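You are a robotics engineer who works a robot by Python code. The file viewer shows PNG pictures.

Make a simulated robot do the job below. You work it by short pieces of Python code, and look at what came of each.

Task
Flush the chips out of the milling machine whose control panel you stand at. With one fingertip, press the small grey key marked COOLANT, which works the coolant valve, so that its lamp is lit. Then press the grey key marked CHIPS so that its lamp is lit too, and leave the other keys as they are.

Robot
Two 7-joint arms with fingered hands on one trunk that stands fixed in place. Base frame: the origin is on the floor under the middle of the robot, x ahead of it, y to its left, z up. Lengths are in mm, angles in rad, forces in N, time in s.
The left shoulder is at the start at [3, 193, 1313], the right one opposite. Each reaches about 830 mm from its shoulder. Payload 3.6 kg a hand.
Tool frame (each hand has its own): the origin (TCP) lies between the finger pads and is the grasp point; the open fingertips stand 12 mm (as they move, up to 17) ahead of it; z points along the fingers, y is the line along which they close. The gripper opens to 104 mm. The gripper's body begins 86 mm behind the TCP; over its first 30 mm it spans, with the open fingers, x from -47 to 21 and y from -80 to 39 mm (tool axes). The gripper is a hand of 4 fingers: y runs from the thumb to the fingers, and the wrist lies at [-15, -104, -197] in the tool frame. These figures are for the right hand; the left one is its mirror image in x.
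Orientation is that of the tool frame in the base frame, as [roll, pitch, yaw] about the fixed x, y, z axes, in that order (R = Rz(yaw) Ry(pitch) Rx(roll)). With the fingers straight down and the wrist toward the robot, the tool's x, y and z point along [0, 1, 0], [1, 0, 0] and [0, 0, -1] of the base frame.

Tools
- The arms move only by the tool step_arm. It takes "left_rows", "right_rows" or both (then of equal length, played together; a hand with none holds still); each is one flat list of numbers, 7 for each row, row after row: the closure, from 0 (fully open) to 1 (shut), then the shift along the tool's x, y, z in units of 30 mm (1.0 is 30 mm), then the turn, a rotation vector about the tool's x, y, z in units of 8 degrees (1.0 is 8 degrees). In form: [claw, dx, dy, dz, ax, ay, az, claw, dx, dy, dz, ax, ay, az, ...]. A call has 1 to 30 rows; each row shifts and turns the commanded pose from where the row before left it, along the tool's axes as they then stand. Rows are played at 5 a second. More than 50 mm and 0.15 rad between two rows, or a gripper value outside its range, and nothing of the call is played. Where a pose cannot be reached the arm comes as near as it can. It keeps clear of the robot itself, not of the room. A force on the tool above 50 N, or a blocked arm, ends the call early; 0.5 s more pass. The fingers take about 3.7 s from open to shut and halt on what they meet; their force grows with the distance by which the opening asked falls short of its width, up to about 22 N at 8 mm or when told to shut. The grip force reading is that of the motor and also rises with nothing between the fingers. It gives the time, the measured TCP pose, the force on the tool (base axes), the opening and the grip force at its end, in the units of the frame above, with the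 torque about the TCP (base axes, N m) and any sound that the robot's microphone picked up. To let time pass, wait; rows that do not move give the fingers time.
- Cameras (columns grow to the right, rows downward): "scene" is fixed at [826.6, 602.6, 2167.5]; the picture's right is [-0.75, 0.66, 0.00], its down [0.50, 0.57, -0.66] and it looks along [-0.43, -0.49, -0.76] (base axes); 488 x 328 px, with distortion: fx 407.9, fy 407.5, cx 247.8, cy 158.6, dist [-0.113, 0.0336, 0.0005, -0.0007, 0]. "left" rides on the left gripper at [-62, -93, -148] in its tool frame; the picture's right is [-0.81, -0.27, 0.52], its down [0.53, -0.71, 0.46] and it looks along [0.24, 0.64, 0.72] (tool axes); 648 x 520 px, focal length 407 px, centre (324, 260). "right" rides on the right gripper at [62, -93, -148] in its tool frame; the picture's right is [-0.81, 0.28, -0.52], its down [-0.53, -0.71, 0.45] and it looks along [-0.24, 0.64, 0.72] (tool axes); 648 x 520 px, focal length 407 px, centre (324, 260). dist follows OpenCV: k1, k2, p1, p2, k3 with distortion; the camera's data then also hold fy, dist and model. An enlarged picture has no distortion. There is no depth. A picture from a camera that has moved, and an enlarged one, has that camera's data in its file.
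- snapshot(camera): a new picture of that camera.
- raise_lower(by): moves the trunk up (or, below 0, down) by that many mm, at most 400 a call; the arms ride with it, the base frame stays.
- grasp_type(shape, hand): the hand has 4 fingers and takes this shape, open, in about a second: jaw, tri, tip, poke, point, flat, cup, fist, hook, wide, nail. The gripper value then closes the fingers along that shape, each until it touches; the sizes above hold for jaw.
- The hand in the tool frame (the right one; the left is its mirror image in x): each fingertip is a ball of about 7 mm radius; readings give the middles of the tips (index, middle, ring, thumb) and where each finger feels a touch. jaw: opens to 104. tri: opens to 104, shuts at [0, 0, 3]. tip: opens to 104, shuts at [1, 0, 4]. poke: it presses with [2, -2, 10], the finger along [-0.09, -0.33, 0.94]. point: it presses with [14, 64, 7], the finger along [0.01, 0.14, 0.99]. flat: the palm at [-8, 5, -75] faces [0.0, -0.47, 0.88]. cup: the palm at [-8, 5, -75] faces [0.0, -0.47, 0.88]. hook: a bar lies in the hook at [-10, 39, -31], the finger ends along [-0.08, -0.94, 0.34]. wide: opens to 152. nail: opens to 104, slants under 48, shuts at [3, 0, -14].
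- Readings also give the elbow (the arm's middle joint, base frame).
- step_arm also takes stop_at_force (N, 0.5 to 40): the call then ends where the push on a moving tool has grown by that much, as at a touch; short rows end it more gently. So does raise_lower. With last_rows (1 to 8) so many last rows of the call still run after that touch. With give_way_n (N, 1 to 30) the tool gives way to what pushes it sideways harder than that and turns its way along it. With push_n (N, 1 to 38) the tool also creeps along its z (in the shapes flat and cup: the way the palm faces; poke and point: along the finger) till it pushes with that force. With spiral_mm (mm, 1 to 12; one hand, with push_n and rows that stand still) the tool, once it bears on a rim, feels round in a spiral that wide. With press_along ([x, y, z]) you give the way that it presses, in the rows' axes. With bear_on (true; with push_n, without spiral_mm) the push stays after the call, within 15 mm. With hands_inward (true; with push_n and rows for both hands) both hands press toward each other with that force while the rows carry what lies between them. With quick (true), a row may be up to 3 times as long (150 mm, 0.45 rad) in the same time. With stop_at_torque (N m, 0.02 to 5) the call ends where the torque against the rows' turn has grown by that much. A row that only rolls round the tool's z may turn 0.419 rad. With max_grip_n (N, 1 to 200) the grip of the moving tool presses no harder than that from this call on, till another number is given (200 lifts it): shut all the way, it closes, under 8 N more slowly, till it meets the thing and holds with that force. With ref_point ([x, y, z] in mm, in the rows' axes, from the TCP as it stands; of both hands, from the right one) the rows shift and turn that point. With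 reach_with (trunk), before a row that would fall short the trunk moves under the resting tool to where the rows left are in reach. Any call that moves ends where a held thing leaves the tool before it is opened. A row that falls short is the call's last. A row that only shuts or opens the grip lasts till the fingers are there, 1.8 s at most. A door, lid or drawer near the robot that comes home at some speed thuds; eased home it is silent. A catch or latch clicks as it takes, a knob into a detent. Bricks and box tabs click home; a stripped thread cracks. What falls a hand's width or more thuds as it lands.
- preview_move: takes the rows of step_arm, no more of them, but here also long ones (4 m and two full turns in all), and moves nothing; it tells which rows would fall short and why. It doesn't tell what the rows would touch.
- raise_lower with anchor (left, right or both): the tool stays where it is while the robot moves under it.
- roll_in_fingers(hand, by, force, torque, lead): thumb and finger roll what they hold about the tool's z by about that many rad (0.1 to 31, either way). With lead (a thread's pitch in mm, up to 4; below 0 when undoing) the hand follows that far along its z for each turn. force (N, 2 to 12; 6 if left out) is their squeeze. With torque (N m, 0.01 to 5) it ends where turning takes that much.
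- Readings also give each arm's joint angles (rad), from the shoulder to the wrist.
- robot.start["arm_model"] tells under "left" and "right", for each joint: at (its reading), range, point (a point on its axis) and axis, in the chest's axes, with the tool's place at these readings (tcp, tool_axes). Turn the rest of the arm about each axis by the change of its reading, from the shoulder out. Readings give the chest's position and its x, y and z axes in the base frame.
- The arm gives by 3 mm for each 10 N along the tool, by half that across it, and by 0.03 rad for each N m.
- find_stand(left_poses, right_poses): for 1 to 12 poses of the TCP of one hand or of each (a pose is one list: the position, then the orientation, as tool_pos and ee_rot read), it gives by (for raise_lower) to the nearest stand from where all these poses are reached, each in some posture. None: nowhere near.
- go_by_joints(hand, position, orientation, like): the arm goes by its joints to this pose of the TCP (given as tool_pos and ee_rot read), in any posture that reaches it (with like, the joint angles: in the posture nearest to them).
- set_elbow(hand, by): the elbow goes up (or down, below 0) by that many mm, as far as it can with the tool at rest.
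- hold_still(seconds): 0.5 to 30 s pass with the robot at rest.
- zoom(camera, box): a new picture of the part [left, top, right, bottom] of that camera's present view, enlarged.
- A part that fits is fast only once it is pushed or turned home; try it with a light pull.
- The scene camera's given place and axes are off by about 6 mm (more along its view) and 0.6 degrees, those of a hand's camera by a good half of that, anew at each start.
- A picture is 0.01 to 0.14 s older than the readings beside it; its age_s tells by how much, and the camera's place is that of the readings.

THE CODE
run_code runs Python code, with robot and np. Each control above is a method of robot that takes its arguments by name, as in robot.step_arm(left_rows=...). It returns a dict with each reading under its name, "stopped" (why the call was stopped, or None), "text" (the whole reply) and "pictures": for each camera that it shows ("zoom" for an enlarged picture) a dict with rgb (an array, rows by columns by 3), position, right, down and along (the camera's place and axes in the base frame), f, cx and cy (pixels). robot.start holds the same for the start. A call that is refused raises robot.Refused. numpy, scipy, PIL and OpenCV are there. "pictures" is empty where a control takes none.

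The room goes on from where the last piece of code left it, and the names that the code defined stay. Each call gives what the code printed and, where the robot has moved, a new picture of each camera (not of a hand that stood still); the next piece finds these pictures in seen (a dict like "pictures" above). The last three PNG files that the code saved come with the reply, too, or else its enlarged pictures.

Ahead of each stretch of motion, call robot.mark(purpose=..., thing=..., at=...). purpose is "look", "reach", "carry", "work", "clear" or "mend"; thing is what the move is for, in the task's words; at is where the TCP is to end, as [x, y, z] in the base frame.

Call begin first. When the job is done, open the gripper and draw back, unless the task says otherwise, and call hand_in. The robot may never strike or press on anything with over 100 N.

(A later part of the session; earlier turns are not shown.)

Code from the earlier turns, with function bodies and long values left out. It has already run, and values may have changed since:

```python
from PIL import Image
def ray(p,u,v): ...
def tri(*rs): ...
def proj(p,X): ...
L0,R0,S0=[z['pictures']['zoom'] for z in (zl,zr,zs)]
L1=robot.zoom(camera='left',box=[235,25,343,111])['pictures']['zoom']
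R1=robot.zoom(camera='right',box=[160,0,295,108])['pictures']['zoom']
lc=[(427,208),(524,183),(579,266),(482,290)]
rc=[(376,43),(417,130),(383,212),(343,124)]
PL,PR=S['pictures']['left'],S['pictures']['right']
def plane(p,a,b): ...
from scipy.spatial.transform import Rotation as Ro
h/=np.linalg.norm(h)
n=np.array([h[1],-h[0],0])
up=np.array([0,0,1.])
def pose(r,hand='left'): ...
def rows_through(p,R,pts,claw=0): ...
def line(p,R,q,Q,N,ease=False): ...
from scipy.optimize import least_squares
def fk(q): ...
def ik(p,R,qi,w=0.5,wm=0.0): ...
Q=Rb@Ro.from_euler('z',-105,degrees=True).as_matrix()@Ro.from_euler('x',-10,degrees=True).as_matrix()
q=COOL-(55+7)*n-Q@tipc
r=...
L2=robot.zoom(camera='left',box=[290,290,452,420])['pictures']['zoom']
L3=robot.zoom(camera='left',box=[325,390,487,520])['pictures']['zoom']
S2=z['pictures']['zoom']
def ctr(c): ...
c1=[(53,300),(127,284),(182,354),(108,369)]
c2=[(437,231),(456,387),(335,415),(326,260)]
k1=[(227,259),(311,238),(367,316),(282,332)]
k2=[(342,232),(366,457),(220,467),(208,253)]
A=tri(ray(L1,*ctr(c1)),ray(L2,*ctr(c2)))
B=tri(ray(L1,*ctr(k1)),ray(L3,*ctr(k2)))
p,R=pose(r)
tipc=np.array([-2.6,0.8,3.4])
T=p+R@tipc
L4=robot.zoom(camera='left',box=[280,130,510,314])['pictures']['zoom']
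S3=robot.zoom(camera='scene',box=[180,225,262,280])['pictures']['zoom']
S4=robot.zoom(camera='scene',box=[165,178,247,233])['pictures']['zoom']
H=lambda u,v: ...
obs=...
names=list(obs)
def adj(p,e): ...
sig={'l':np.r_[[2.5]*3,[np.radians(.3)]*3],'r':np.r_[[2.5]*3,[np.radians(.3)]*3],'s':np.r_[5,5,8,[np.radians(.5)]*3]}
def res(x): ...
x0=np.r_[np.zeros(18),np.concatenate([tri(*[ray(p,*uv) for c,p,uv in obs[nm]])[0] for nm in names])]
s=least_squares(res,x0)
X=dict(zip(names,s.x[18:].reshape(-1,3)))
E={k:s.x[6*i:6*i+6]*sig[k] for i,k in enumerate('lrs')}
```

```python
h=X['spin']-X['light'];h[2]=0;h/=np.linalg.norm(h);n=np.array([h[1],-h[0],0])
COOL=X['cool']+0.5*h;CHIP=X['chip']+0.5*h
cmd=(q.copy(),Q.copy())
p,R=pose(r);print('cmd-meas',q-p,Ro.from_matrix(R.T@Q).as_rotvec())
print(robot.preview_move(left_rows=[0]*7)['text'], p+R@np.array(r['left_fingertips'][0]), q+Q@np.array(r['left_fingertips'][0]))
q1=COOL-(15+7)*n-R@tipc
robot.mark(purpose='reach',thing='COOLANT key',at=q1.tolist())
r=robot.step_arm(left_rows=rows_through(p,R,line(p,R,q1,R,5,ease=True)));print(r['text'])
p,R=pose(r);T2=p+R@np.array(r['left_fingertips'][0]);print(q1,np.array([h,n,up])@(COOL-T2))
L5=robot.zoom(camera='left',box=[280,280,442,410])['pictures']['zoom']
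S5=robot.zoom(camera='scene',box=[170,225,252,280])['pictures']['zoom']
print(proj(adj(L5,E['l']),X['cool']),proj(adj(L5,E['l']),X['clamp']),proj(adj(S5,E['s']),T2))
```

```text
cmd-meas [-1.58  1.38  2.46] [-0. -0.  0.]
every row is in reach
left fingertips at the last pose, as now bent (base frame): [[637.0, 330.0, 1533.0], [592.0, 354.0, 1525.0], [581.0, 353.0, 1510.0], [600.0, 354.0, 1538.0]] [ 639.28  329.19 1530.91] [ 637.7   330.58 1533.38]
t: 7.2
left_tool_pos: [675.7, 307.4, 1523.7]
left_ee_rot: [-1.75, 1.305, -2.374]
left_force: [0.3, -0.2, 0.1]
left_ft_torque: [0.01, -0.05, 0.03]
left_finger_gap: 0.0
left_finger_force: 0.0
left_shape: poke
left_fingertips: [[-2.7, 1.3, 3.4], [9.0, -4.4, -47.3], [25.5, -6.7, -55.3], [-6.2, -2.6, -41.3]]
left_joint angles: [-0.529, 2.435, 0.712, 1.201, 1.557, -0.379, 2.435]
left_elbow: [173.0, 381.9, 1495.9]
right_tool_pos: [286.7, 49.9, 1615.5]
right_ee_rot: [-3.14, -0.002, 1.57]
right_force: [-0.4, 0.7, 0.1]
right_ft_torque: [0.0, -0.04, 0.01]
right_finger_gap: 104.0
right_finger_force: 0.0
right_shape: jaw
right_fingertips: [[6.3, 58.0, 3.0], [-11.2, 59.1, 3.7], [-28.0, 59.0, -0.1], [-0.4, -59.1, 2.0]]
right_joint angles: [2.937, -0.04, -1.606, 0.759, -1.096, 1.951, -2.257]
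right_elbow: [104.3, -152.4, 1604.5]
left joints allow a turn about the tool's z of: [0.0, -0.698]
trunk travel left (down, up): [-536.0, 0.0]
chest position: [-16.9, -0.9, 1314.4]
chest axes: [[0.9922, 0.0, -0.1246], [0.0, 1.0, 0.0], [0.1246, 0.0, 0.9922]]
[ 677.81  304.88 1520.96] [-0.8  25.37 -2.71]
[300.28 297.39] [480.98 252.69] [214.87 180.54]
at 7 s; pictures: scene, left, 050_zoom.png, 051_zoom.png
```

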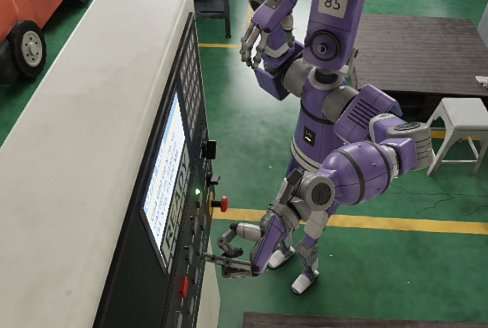

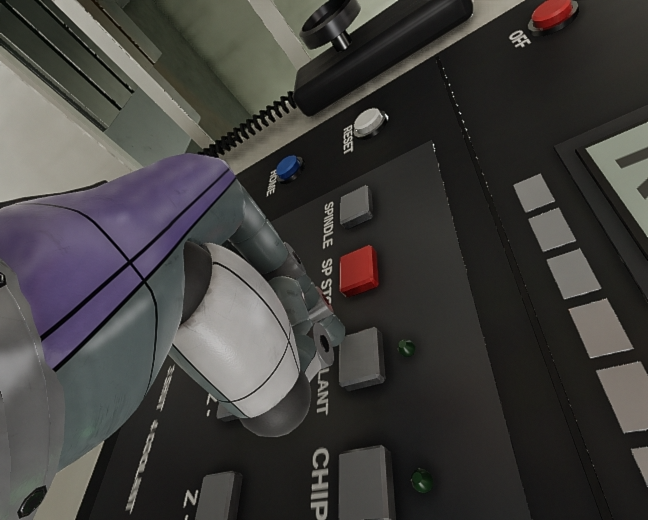

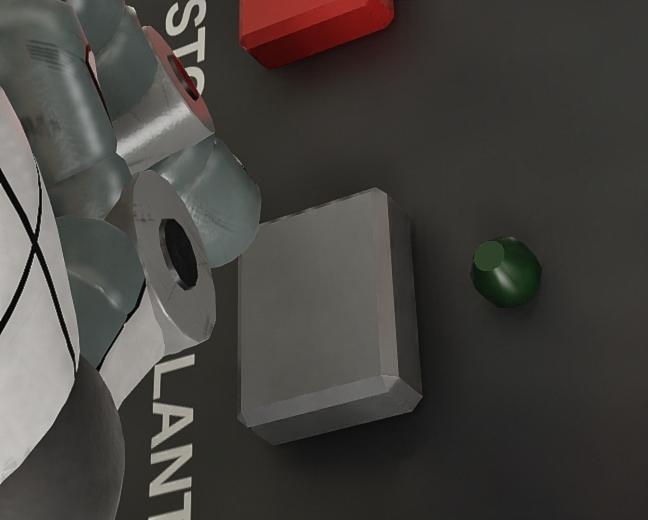

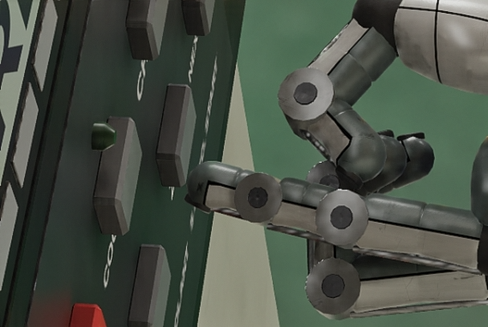

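```python
def shifts(R,ds): return [float(x) for d in ds for x in [0,*(R.T@d/30),0,0,0]]
ds=[4.6*n-0.7*up-0.2*h]*3+[1.5*n]*10+[-6*n,-10*n,-8*n]
robot.mark(purpose='work',thing='COOLANT key',at=(COOL-4*n-R@tipc).tolist())
r=robot.step_arm(left_rows=shifts(R,ds),stop_at_force=6,last_rows=3);print(r['text'])
p,R=pose(r);T2=p+R@np.array(r['left_fingertips'][0]);print(np.array([h,n,up])@(COOL-T2))
```

```text
t: 11.6
left_tool_pos: [674.6, 309.2, 1521.3]
left_ee_rot: [-1.752, 1.307, -2.375]
left_force: [0.4, -0.1, -0.2]
left_ft_torque: [0.02, 0.0, -0.02]
left_finger_gap: 0.0
left_finger_force: 0.1
left_shape: poke
left_fingertips: [[-2.2, 0.9, 3.1], [9.0, -4.4, -47.3], [25.5, -6.7, -55.3], [-6.2, -2.6, -41.3]]
left_joint angles: [-0.593, 2.384, 0.841, 1.211, 1.461, -0.44, 2.436]
left_elbow: [175.9, 392.5, 1482.9]
right_tool_pos: [286.5, 50.7, 1616.0]
right_ee_rot: [-3.14, -0.002, 1.57]
right_force: [0.3, -0.3, 0.9]
right_ft_torque: [0.0, 0.01, 0.01]
right_finger_gap: 104.0
right_finger_force: 0.0
right_shape: jaw
right_fingertips: [[6.3, 58.0, 3.0], [-11.2, 59.1, 3.7], [-28.0, 59.0, -0.1], [-0.4, -59.1, 2.0]]
right_joint angles: [2.929, -0.037, -1.607, 0.768, -1.094, 1.946, -2.255]
right_elbow: [103.1, -153.0, 1608.9]
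left joints allow a turn about the tool's z of: [0.873, -0.698]
a touch in row 11; it went on from row 14
trunk travel left (down, up): [-536.0, 0.0]
chest position: [-17.6, 0.1, 1315.6]
chest axes: [[0.9931, 0.0, -0.1171], [0.0, 1.0, 0.0], [0.1171, 0.0, 0.9931]]
heard: click
[-0.73 27.65  0.05]
at 12 s; pictures: scene
```

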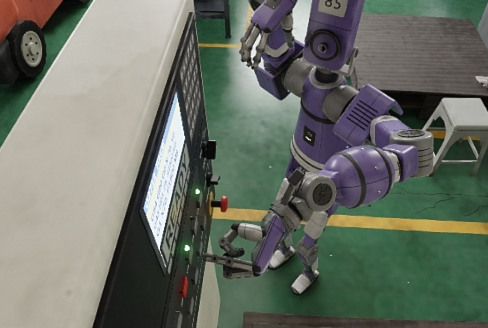

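```python
a=robot.snapshot(camera='left')['pictures']['left'];Image.fromarray(a['rgb']).save('a.png')
z=robot.zoom(camera='scene',box=[110,80,270,320])['pictures']['zoom'];Image.fromarray(z['rgb']).save('b.png')
```

```text
at 12 s; pictures: a.png, b.png
```

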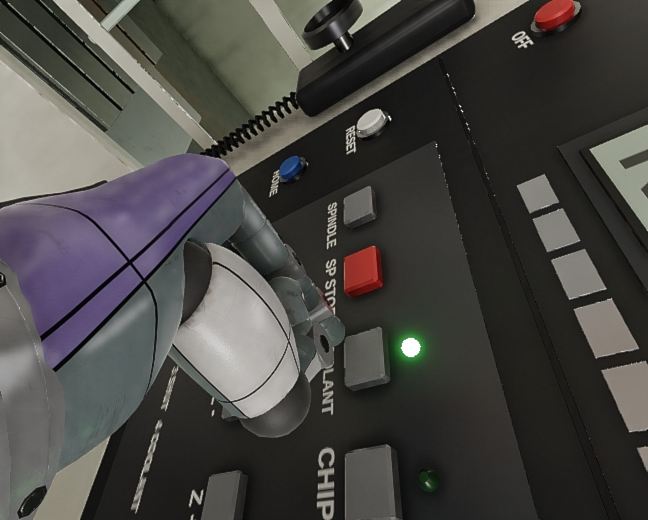

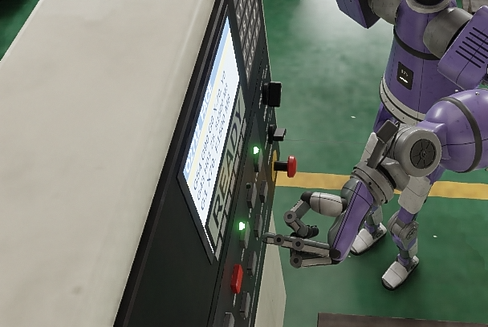

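```python
q2=p+(CHIP-22*n-T2)
rows=rows_through(p,R,line(p,R,q2,R,5,ease=True))
print(robot.preview_move(left_rows=rows+shifts(R,[25*n]))['text'])
robot.mark(purpose='reach',thing='CHIPS key',at=q2.tolist())
r=robot.step_arm(left_rows=rows)
p,R=pose(r);T2=p+R@np.array(r['left_fingertips'][0]);e=np.array([h,n,up])@(CHIP-T2);print(e,r['stopped'])
Image.fromarray(r['pictures']['left']['rgb']).save('a.png') if 'left' in r['pictures'] else None
if r['stopped'] is None and abs(e[0])<5 and abs(e[2])<5:
    d=(e[0]*h+e[2]*up+(e[1]-11.5)*n)/3
    ds=[d]*3+[1.5*n]*10+[-6*n,-10*n,-8*n]
    robot.mark(purpose='work',thing='CHIPS key',at=(CHIP-4*n-R@tipc).tolist())
    r=robot.step_arm(left_rows=shifts(R,ds),stop_at_force=6,last_rows=3);print(r['text'])
    Image.fromarray(robot.snapshot(camera='left')['pictures']['left']['rgb']).save('b.png')
```

```text
every row is in reach
left fingertips at the last pose, as now bent (base frame): [[657.0, 245.0, 1522.0], [612.0, 268.0, 1515.0], [601.0, 268.0, 1500.0], [620.0, 268.0, 1529.0]]
[-0.16 23.83  0.59] None
t: 17.2
left_tool_pos: [631.9, 267.7, 1520.2]
left_ee_rot: [-1.733, 1.312, -2.357]
left_force: [0.3, 0.2, 1.1]
left_ft_torque: [-0.02, 0.04, 0.01]
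left_finger_gap: 0.0
left_finger_force: 0.0
left_shape: poke
left_fingertips: [[-2.2, 0.9, 3.1], [9.0, -4.4, -47.3], [25.5, -6.7, -55.3], [-6.2, -2.6, -41.3]]
left_joint angles: [-0.557, 2.283, 0.962, 1.496, 1.129, -0.621, 2.731]
left_elbow: [153.3, 414.8, 1477.2]
right_tool_pos: [286.6, 50.8, 1616.0]
right_ee_rot: [-3.14, -0.002, 1.57]
right_force: [0.5, 0.4, 0.0]
right_ft_torque: [0.03, 0.0, 0.0]
right_finger_gap: 104.0
right_finger_force: 0.0
right_shape: jaw
right_fingertips: [[6.3, 58.0, 3.0], [-11.2, 59.1, 3.7], [-28.0, 59.0, -0.1], [-0.4, -59.1, 2.0]]
right_joint angles: [2.922, -0.035, -1.609, 0.771, -1.094, 1.943, -2.253]
right_elbow: [103.1, -153.0, 1608.9]
left joints allow a turn about the tool's z of: [1.047, -1.222]
a touch in row 10; it went on from row 14
trunk travel left (down, up): [-537.0, -1.0]
chest position: [-18.1, -0.6, 1316.4]
chest axes: [[0.9936, 0.0, -0.1127], [0.0, 1.0, 0.0], [0.1127, 0.0, 0.9936]]
heard: click
at 17 s; pictures: scene, left, b.png
```

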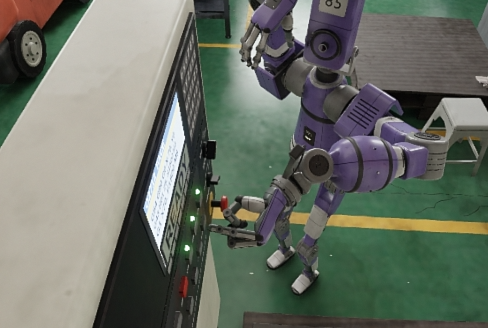

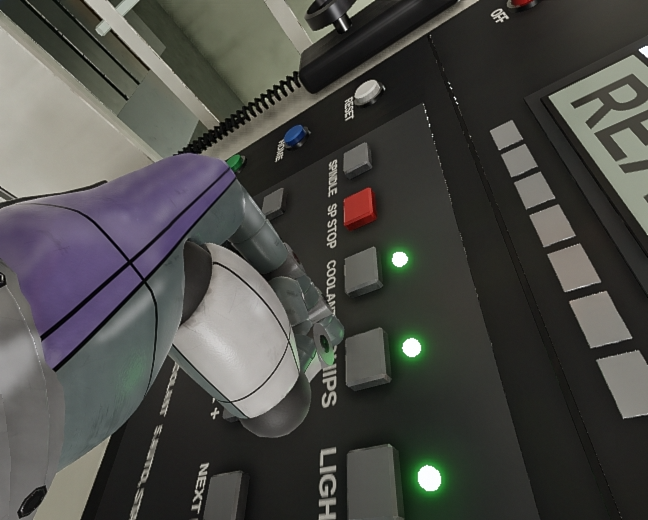

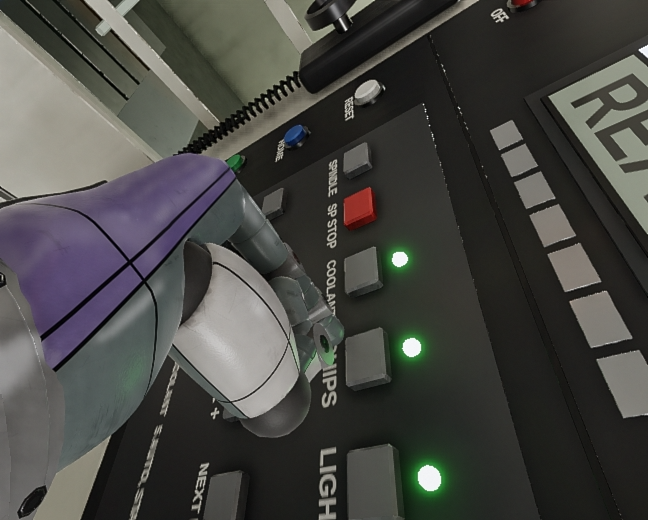

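```python
p,R=pose(r)
q3=p-120*n+10*h
rows=rows_through(p,R,line(p,R,q3,R,6,ease=True))
pv=robot.preview_move(left_rows=rows);print(pv['text'])
if pv['text'].startswith('every row'):
    robot.mark(purpose='clear',thing='control panel',at=q3.tolist())
    r=robot.step_arm(left_rows=rows);print(r['stopped'])
    r=robot.grasp_type(shape='jaw',hand='left');print(r['text'])
    robot.zoom(camera='scene',box=[110,120,290,320])
```

```text
every row is in reach
left fingertips at the last pose, as now bent (base frame): [[557.0, 360.0, 1523.0], [512.0, 383.0, 1516.0], [501.0, 383.0, 1501.0], [520.0, 383.0, 1530.0]]
None
t: 21.9
left_tool_pos: [554.8, 359.9, 1520.9]
left_ee_rot: [-1.733, 1.312, -2.357]
left_force: [0.6, 0.1, -0.2]
left_ft_torque: [0.01, 0.02, 0.0]
left_finger_gap: 95.4
left_finger_force: 0.1
left_shape: jaw
left_fingertips: [[-5.8, 55.5, 4.7], [10.6, 52.1, 3.6], [27.1, 53.4, 2.5], [-0.5, -56.7, 1.6]]
left_joint angles: [-0.351, 1.957, 0.908, 1.658, 1.286, -0.679, 2.405]
left_elbow: [80.6, 472.1, 1431.8]
right_tool_pos: [286.4, 50.9, 1616.0]
right_ee_rot: [-3.14, -0.002, 1.57]
right_force: [1.2, -0.3, -0.5]
right_ft_torque: [-0.01, -0.02, 0.0]
right_finger_gap: 104.0
right_finger_force: 0.1
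right_shape: jaw
right_fingertips: [[6.3, 58.0, 3.0], [-11.2, 59.1, 3.7], [-28.0, 59.0, -0.1], [-0.4, -59.1, 2.0]]
right_joint angles: [2.922, -0.035, -1.609, 0.771, -1.094, 1.943, -2.253]
right_elbow: [103.1, -153.0, 1608.9]
trunk travel left (down, up): [-537.0, -1.0]
chest position: [-18.2, -0.5, 1316.4]
chest axes: [[0.9937, 0.0, -0.1125], [0.0, 1.0, 0.0], [0.1125, 0.0, 0.9937]]
at 22 s; pictures: scene, left, 065_zoom.png
```

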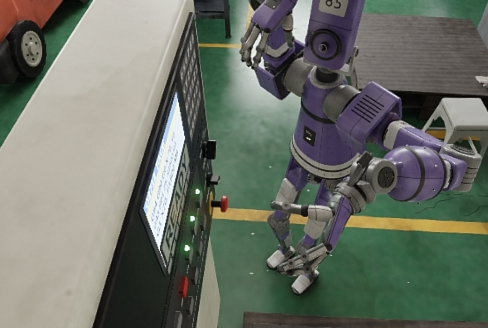

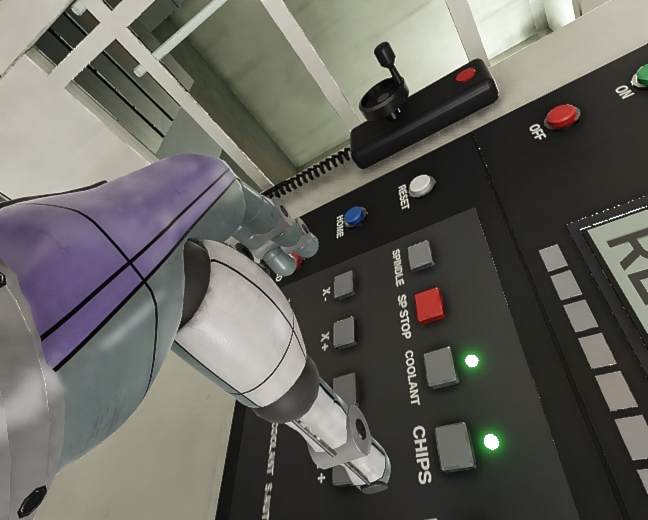

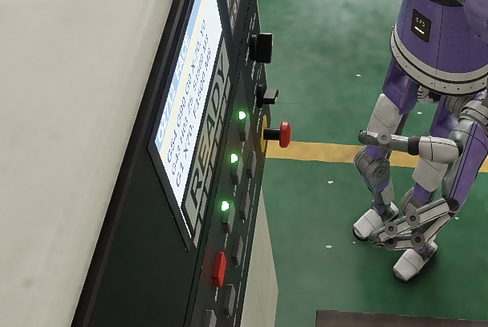

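Request:
hand_in()

```text
Handed in.
```

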